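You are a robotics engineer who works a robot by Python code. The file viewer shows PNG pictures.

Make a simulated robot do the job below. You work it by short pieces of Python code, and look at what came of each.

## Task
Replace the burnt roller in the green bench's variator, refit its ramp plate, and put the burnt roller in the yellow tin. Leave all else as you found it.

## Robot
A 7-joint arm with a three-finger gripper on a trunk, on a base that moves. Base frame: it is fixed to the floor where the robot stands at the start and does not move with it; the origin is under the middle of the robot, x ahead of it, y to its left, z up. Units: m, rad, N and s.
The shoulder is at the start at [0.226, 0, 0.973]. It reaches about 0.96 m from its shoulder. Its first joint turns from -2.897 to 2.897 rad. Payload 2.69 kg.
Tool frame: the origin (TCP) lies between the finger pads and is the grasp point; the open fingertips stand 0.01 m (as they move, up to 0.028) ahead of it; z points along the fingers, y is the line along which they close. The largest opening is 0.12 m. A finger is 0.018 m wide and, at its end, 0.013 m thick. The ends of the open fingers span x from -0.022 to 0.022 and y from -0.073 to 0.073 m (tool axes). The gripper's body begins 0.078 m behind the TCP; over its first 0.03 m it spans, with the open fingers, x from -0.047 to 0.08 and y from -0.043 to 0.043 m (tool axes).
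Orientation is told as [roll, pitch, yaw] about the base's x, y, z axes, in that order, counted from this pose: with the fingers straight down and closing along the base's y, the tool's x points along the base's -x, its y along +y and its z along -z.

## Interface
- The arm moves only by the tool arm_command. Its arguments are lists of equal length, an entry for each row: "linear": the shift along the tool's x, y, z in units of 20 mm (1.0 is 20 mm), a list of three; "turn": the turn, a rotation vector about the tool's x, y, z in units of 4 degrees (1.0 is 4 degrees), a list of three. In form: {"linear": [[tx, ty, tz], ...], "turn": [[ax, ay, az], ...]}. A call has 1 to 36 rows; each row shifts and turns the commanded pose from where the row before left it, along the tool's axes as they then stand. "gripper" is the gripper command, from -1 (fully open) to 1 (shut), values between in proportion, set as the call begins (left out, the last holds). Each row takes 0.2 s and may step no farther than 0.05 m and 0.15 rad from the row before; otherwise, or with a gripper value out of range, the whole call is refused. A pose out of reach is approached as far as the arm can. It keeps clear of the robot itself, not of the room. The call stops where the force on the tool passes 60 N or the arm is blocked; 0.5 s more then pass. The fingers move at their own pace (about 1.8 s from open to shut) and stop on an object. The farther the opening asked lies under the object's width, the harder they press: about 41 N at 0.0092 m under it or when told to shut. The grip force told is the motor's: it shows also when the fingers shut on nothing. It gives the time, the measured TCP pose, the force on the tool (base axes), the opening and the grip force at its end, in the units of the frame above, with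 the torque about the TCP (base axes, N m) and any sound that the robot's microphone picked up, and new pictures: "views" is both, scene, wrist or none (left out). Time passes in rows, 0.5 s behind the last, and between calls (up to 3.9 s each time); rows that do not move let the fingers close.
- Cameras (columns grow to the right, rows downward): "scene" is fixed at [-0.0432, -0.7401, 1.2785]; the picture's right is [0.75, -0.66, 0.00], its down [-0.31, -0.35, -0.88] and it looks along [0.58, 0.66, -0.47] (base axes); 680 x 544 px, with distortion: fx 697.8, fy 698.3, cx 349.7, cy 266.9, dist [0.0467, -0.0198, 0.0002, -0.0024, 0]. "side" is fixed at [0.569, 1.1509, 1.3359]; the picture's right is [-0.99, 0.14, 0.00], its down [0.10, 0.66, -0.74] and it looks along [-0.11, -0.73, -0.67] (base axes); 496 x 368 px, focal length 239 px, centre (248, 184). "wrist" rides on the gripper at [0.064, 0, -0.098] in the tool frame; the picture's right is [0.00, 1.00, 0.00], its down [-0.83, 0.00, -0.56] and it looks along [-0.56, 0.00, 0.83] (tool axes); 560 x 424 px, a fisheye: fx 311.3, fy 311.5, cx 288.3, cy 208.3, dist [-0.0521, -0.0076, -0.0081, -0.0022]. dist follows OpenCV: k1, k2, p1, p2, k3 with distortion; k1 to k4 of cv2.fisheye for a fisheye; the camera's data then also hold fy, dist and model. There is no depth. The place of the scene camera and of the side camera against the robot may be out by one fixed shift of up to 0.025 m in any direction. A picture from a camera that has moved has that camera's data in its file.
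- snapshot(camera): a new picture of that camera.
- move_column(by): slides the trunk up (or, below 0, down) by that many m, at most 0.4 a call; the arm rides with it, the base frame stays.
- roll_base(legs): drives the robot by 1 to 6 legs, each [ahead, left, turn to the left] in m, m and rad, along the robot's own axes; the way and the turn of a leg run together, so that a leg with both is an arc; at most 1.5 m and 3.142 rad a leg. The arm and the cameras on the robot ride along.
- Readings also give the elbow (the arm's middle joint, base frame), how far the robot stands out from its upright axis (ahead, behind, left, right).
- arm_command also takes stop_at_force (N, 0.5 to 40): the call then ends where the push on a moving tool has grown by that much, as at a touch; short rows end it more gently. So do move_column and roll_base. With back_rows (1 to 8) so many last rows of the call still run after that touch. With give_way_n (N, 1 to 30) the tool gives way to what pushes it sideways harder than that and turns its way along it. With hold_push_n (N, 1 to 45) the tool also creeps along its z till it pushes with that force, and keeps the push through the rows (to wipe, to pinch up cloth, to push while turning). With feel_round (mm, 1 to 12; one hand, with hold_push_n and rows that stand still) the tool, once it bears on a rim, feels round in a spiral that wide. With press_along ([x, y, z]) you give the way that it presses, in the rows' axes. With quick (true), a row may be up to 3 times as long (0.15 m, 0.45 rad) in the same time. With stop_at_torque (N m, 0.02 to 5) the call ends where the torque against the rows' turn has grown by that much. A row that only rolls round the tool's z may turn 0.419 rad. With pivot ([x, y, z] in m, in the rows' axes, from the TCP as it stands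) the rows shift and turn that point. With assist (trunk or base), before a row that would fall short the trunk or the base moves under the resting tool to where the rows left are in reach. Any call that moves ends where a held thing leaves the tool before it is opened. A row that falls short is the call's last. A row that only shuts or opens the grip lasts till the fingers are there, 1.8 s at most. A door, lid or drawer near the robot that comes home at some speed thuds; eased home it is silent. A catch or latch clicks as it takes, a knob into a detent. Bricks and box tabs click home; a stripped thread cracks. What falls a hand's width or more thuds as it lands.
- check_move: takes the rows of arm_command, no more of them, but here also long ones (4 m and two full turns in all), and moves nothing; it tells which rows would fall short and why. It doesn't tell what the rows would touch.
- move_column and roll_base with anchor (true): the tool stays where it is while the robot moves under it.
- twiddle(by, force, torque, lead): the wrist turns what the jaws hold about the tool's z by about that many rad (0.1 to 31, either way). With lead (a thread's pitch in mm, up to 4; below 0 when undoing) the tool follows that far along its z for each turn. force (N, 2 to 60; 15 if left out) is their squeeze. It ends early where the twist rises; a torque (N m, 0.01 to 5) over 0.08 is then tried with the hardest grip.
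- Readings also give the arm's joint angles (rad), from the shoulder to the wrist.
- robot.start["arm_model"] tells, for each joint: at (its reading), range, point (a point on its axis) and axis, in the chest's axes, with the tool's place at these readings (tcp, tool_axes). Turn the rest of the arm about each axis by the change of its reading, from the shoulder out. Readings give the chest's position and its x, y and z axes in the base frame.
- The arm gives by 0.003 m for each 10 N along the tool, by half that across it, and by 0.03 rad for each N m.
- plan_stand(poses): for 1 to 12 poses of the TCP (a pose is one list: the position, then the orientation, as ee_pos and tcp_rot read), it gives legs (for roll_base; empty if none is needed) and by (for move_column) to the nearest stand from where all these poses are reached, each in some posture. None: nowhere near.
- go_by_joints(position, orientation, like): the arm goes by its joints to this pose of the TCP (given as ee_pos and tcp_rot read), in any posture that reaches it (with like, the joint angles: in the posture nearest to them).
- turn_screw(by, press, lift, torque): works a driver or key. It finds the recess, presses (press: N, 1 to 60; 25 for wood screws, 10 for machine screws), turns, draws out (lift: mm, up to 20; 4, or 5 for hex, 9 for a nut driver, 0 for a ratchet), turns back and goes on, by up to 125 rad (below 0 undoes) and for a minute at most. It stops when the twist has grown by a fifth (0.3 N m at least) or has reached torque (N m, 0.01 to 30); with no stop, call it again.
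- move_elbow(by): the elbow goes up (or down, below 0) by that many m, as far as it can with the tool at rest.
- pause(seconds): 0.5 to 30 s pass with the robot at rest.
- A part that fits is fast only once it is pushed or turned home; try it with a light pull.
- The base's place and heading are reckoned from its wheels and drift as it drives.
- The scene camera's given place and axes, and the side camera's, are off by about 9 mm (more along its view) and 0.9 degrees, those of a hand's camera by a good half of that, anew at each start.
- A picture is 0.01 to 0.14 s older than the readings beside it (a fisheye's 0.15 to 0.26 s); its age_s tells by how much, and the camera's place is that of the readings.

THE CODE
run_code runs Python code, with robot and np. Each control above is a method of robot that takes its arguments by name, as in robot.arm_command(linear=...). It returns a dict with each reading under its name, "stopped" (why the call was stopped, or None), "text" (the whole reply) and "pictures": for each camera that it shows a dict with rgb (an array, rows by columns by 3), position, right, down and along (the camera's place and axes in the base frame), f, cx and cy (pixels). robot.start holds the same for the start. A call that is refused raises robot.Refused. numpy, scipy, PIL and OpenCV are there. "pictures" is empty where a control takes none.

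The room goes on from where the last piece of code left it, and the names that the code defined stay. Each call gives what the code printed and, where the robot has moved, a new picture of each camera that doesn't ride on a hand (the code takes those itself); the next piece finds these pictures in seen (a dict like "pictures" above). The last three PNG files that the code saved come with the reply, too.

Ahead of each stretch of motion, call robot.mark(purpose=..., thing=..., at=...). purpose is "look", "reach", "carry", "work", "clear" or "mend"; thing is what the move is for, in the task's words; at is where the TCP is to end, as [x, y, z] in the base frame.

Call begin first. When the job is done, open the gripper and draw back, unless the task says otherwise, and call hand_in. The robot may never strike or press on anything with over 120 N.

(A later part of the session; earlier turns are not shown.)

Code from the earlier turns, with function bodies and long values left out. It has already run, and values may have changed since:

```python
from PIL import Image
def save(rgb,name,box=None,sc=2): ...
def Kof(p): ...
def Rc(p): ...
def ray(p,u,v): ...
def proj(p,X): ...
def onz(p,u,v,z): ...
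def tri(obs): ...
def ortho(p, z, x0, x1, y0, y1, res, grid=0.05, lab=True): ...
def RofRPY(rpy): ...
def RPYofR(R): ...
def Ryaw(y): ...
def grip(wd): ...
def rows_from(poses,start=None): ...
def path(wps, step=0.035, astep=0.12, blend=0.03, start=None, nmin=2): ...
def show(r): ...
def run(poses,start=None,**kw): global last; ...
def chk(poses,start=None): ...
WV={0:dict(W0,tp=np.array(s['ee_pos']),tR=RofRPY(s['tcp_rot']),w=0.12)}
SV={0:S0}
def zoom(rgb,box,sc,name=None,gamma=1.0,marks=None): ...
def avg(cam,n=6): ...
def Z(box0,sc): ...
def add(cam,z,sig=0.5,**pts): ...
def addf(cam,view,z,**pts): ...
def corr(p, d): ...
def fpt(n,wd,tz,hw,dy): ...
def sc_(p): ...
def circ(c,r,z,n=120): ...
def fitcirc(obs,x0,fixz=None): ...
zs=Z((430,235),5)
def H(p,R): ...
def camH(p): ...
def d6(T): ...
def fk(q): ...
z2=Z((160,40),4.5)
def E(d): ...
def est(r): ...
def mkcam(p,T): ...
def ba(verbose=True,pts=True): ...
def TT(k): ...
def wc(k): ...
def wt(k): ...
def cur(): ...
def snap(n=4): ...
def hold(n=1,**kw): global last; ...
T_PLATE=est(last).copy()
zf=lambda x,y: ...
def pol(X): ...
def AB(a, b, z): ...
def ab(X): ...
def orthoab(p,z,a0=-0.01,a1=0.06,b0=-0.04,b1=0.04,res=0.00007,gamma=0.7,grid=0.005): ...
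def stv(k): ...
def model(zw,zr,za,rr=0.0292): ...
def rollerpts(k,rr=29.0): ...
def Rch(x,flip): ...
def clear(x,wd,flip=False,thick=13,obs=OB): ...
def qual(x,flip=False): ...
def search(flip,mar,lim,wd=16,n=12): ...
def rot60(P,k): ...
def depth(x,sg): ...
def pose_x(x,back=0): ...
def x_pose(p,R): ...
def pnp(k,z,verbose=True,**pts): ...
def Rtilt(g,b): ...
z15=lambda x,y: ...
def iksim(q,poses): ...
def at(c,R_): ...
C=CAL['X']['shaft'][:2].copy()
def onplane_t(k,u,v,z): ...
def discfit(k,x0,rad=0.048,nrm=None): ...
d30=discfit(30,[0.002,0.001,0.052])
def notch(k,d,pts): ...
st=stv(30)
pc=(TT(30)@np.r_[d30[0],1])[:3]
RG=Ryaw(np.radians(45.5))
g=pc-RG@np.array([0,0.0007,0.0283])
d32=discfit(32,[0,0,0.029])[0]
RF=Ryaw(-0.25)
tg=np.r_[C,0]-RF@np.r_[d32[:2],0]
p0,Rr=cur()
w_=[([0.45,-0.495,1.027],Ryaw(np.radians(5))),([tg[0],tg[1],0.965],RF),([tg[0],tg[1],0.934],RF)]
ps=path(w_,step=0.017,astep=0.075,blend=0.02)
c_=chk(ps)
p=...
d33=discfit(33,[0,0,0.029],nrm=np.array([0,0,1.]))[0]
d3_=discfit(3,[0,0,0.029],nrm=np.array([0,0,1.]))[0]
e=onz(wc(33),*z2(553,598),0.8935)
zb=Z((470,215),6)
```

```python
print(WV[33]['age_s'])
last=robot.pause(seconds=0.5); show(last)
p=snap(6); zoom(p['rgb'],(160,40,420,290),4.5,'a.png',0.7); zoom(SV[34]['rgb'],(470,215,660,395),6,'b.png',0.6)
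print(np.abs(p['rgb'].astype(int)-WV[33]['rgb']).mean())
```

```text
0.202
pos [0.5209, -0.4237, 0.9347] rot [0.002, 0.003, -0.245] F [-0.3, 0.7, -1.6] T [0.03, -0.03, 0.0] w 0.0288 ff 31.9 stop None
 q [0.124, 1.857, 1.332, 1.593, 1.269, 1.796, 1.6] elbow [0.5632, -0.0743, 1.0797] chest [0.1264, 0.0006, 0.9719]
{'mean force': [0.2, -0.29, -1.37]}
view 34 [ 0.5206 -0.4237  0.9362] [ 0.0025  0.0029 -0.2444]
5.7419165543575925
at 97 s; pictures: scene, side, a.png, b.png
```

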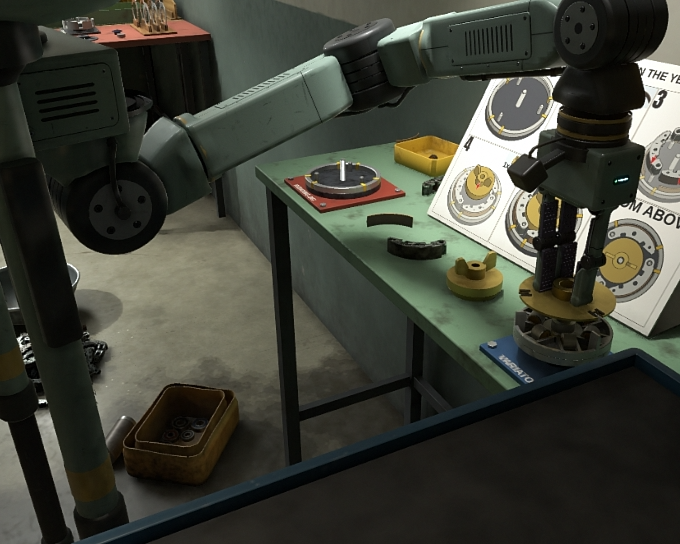

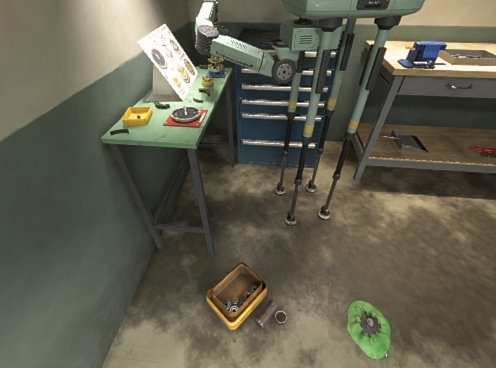

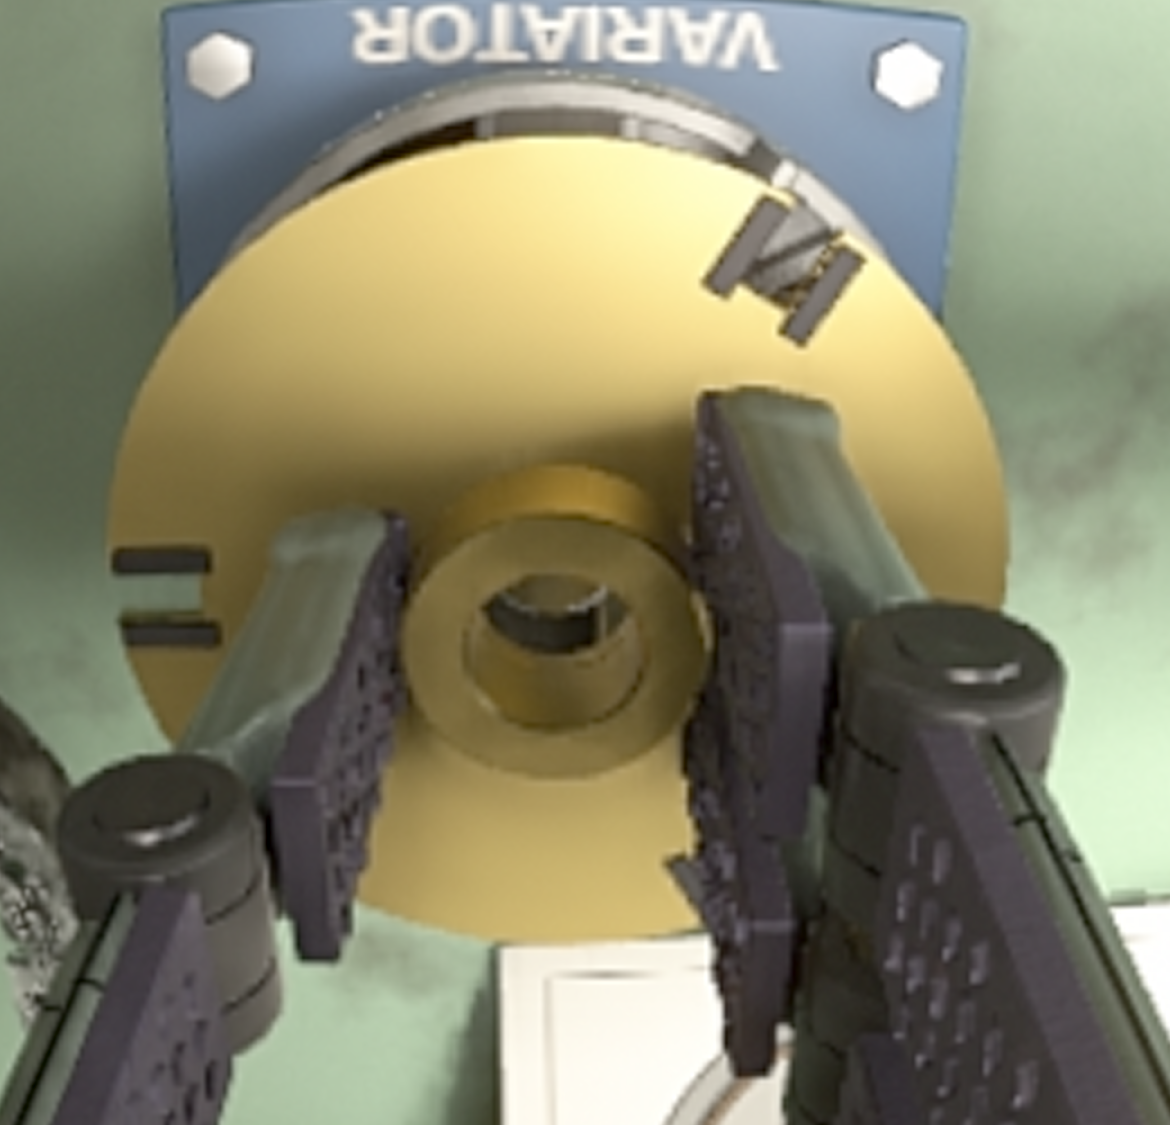

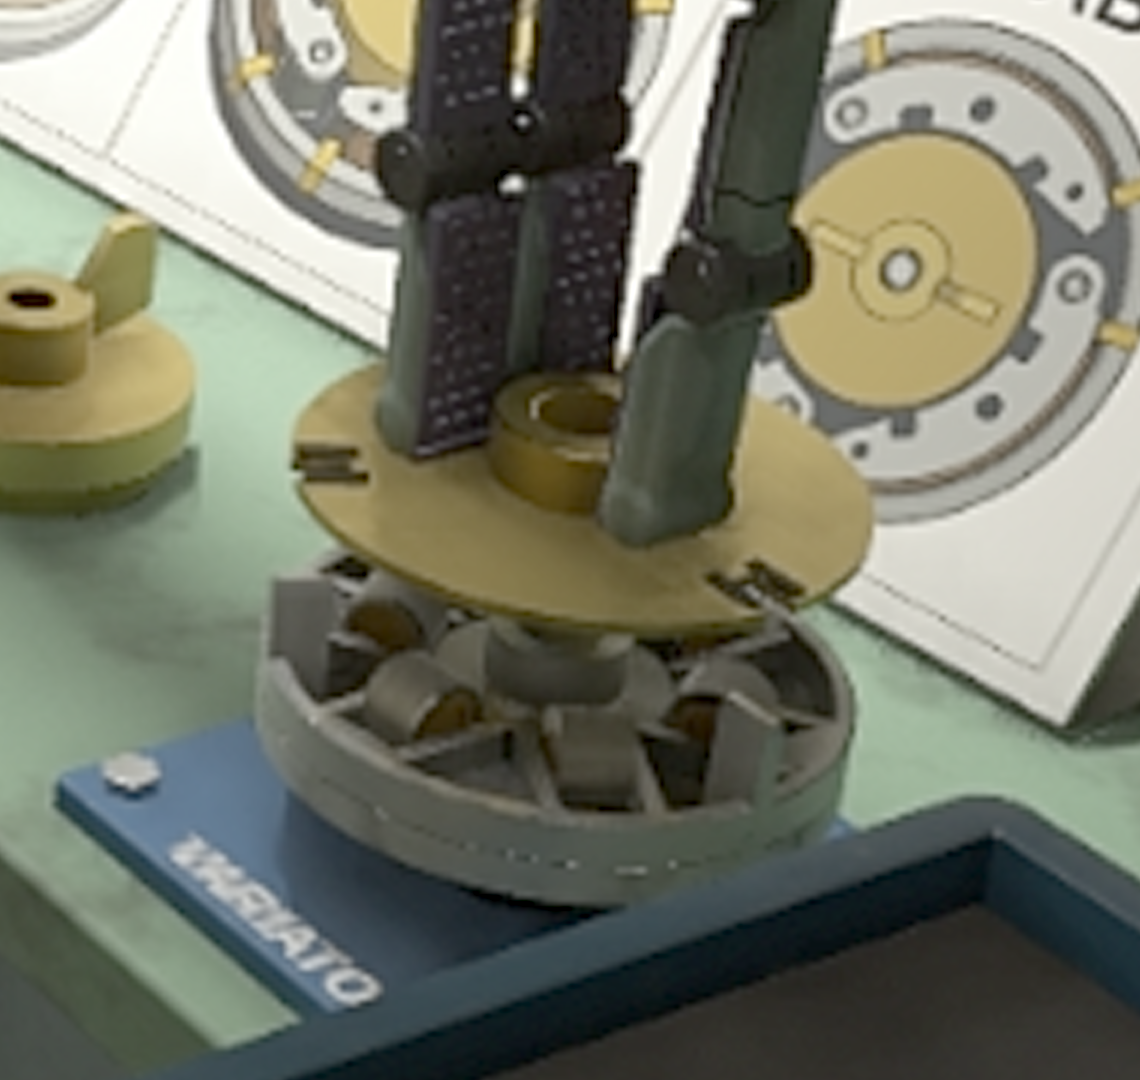

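```python
pnp(34,z2,bFR=(219,65),bFL=(907,75),cFL=(966,23),g2o=(791,167))
now=(TT(34)@np.r_[d33,1])[:3]; ref=(TT(3)@np.r_[d3_,1])[:3]
e=onz(wc(34),*z2(554,613),0.8935); sh=e[:2]-0.008*np.array([np.cos(-0.25),np.sin(-0.25)]); print(now,ref,C,sh,RPYofR(TT(34)[:3,:3]))
aim=(ref[:2]+C+sh)/3
if np.linalg.norm(aim-now[:2])<0.002:
    st=stv(34); RF=RofRPY([0.001,0.002,-0.248])
    pz=lambda z:(np.r_[aim,z]-RF@d33,RF)
    ps=path([pz(0.901),pz(0.8755)],step=0.0022,blend=0.001,start=st)
    r=run(ps,start=st,stop_at_force=6)
    p=snap(6); zoom(p['rgb'],(160,40,420,290),4.5,'a.png',0.7); zoom(SV[35]['rgb'],(470,215,660,395),6,'b.png',0.6)
```

```text
pnp [ 0.0005 -0.0001  0.0016  0.0015 -0.0009 -0.0016] rms px 0.3447767963692207
[ 0.5211 -0.4233  0.9059] [ 0.5218 -0.4236  0.879 ] [ 0.5221 -0.4239] [ 0.5218 -0.4238] [ 0.0009  0.0019 -0.2428]
pos [0.5217, -0.4248, 0.9086] rot [0.003, 0.004, -0.253] F [1.0, -0.1, 0.3] T [-0.04, 0.0, -0.01] w 0.0288 ff 31.3 stop stopped in row 16: the force on the tool changed by as much as was asked; the commanded pose now lies on the row's line, as far along as the tool got
 q [0.115, 1.82, 1.363, 1.628, 1.302, 1.759, 1.6] elbow [0.5671, -0.0746, 1.068] chest [0.1263, 0.0006, 0.9718]
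{"joints allow a turn about the tool's z of": [1.396, -4.712], 'stopped in row 16': "the force on the tool changed by as much as was asked; the commanded pose now lies on the row's line, as far along as the tool got"}
view 35 [ 0.5215 -0.4245  0.9091] [ 0.0019  0.0036 -0.253 ]
at 101 s; pictures: scene, side, a.png, b.png
```

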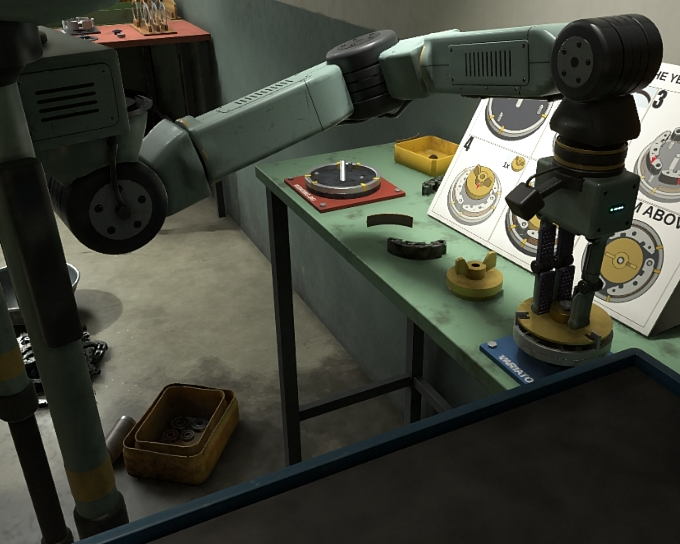

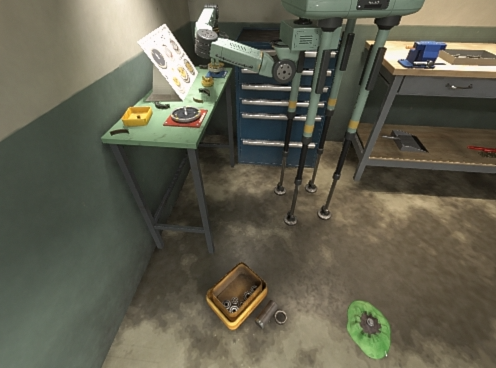

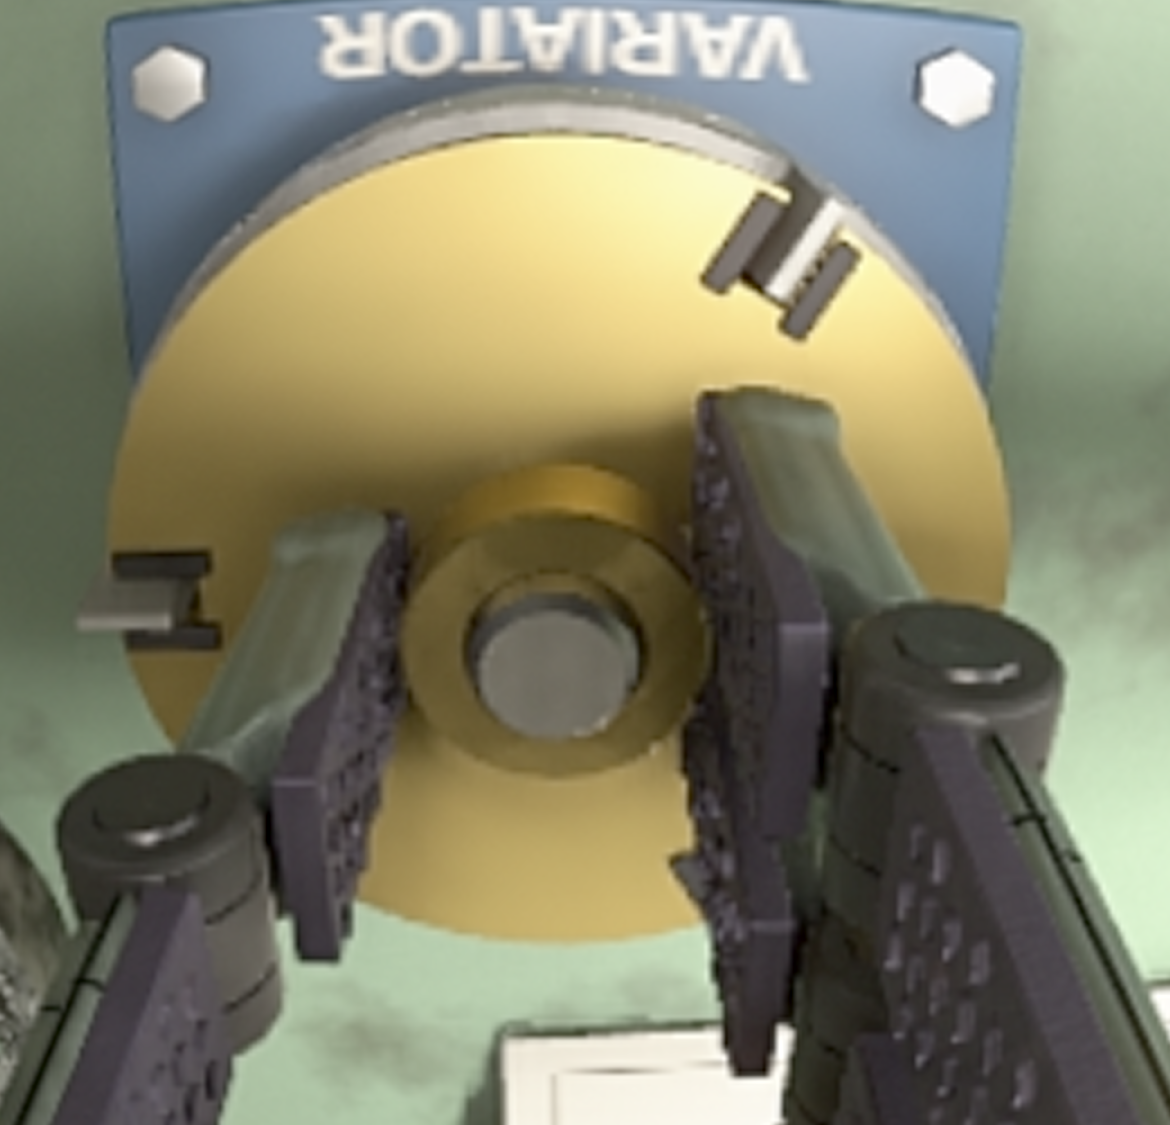

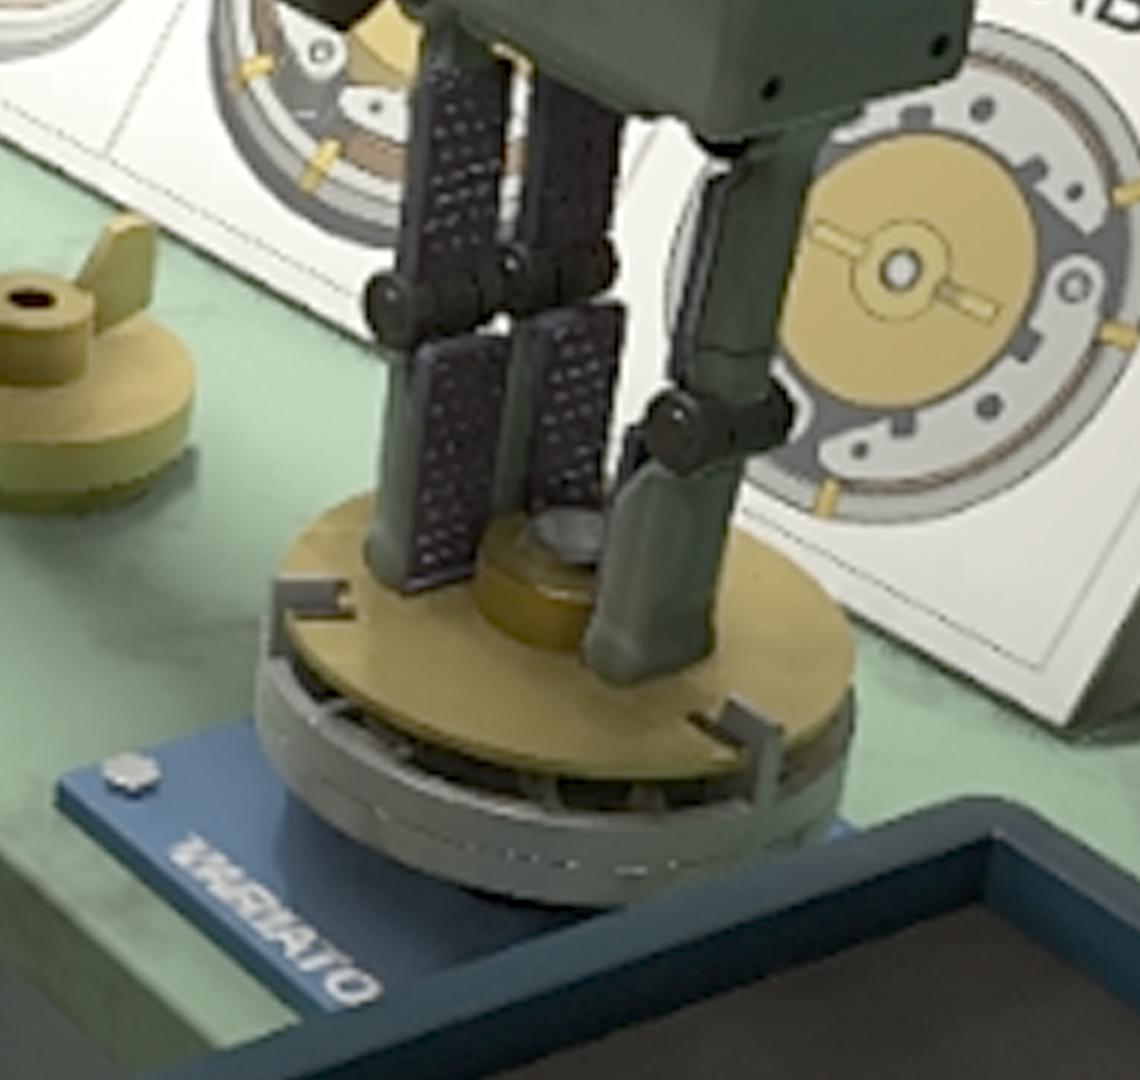

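```python
p0,Rr=cur()
robot.mark(purpose='clear',thing='ramp plate',at=[0.505,-0.415,1.03])
r=run([(p0,Rr),(p0+[0,0,0.0003],Rr)]+path([(p0+[0,0,0.03],Rr)],step=0.012,start=(p0+[0,0,0.0003],Rr)),gripper=grip(0.040))
r=run(path([([0.505,-0.415,1.03],Rr)],step=0.02),gripper=-1)
p=snap(6); save(p['rgb'],'a.png')
Image.fromarray(np.hstack([zoom(im,(495,280,625,380),5,None,0.6) for im in(SV[1]['rgb'],SV[36]['rgb'])])).save('b.png')
Image.fromarray(np.vstack([zoom(im,(240,120,540,310),3.5,None,0.7) for im in(SV[3]['rgb'],SV[36]['rgb'])])).save('c.png')
```

```text
pos [0.522, -0.424, 0.9388] rot [0.003, 0.004, -0.253] F [0.3, -0.7, 0.0] T [-0.03, -0.02, -0.02] w 0.04 ff 0.1 stop None
 q [0.126, 1.861, 1.33, 1.587, 1.267, 1.799, 1.613] elbow [0.5646, -0.0761, 1.0819] chest [0.1263, 0.0006, 0.9719]
{"joints allow a turn about the tool's z of": [1.396, -4.712]}
pos [0.5042, -0.4154, 1.0298] rot [0.0, 0.004, -0.254] F [0.2, 0.0, 0.5] T [0.0, 0.01, 0.03] w 0.1196 ff 0.3 stop None
 q [0.152, 1.984, 1.227, 1.48, 1.161, 1.923, 1.616] elbow [0.54, -0.0825, 1.1269] chest [0.1263, 0.0006, 0.9719]
{"joints allow a turn about the tool's z of": [1.396, -4.712]}
view 36 [ 0.5047 -0.4147  1.0299] [ 0.0007  0.0029 -0.2534]
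at 104 s; pictures: scene, side, a.png, b.png, c.png
```

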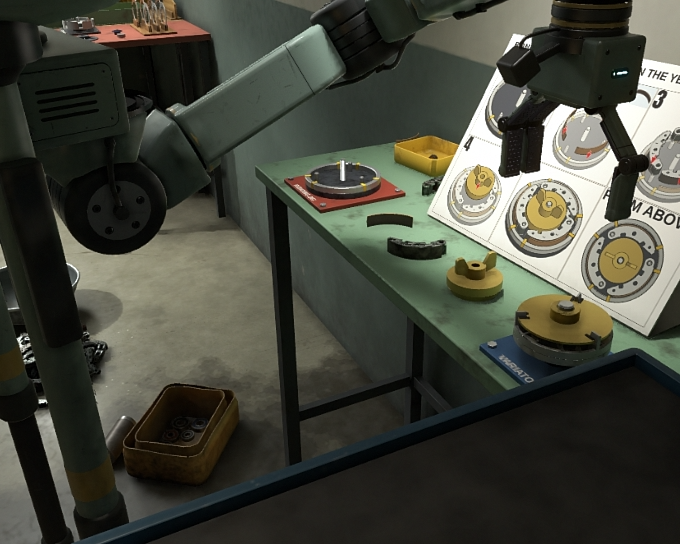

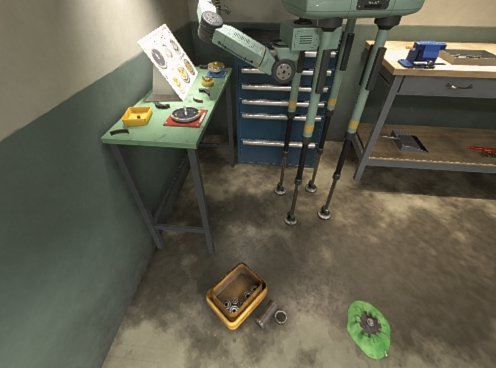

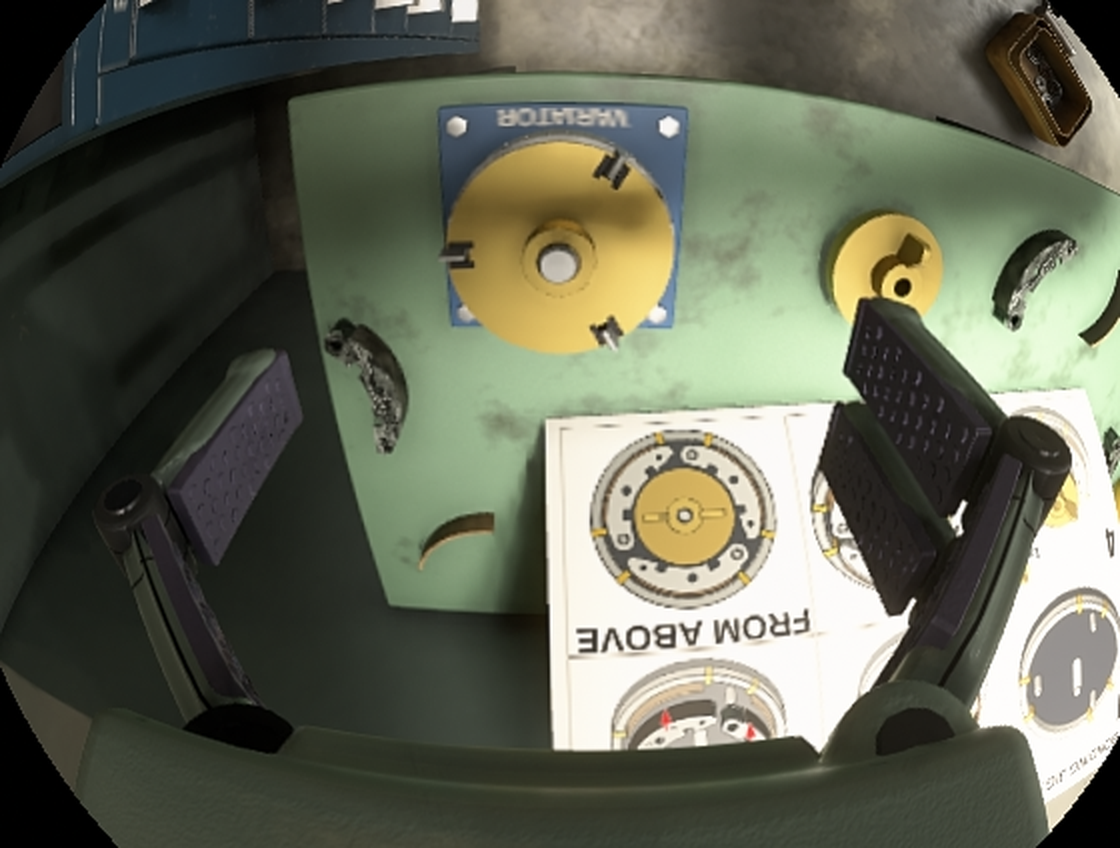

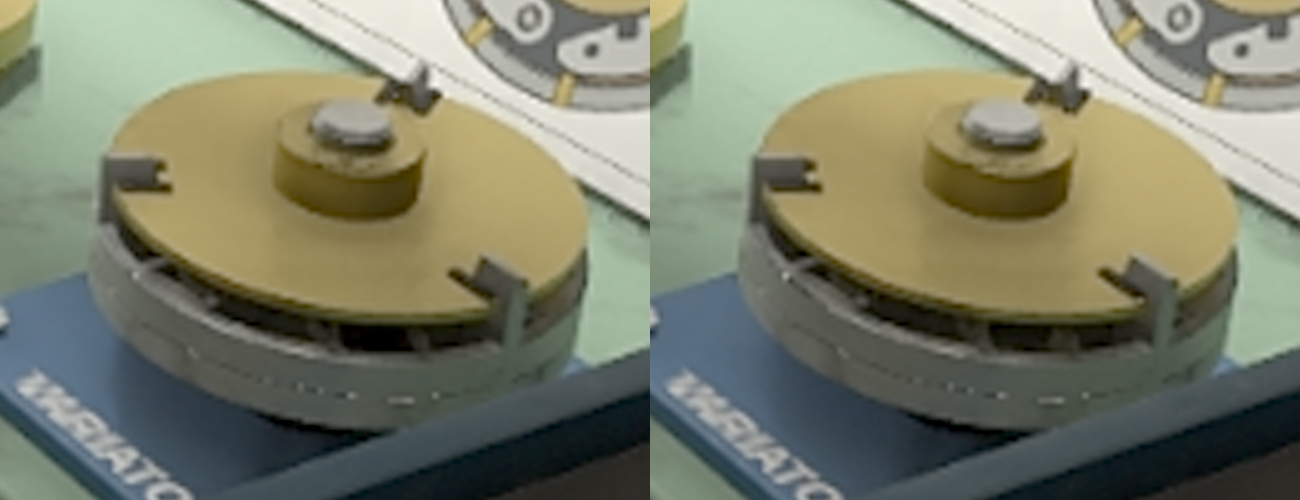

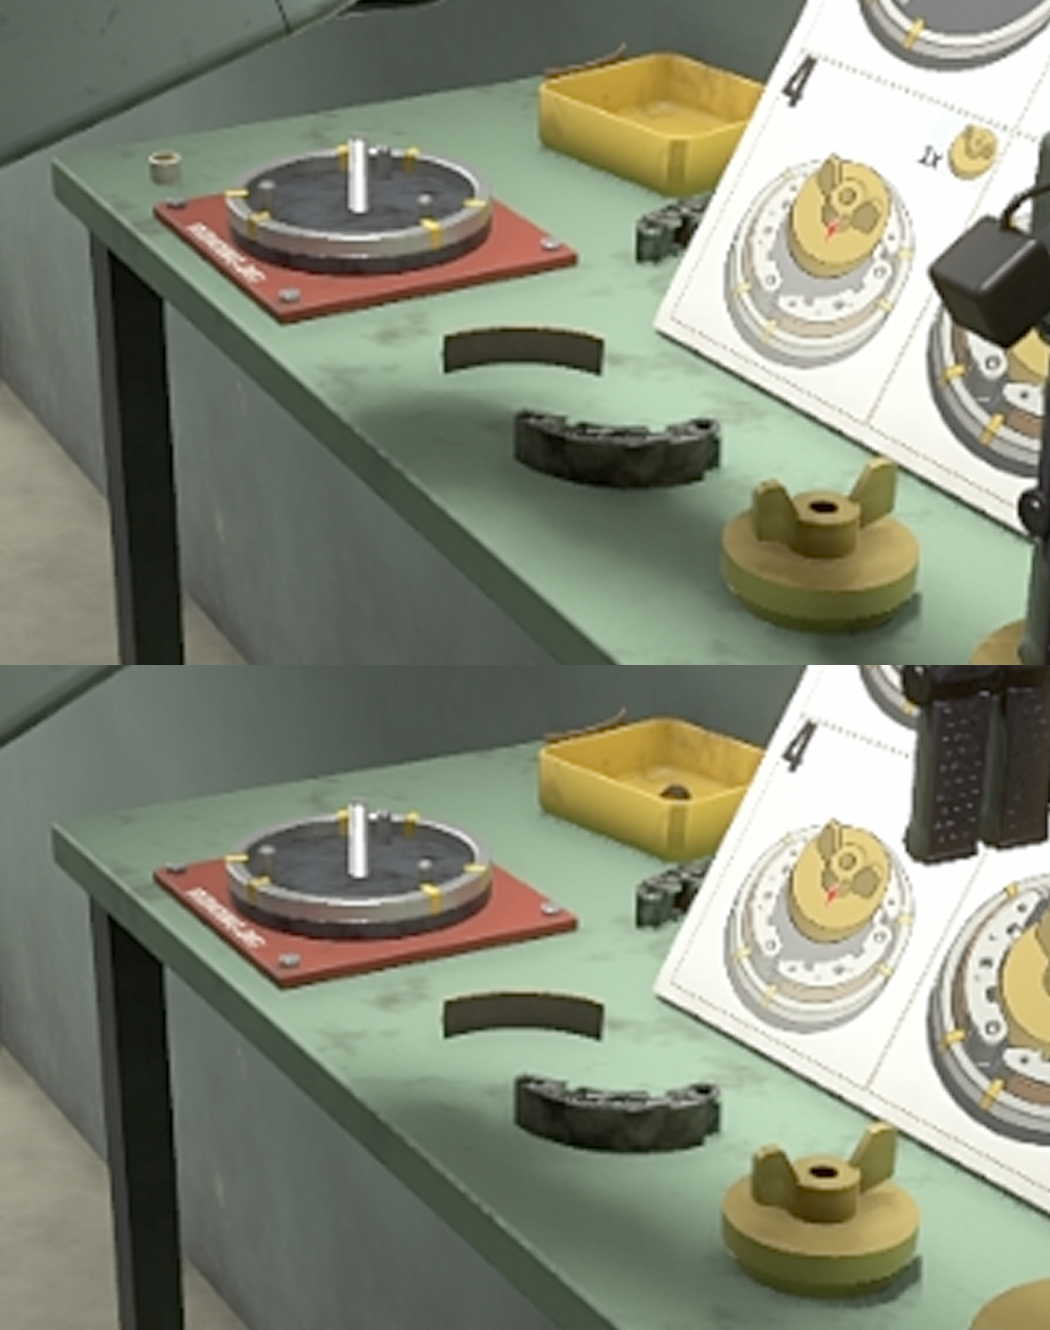

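Request:
hand_in()

```text
Handed in.
```

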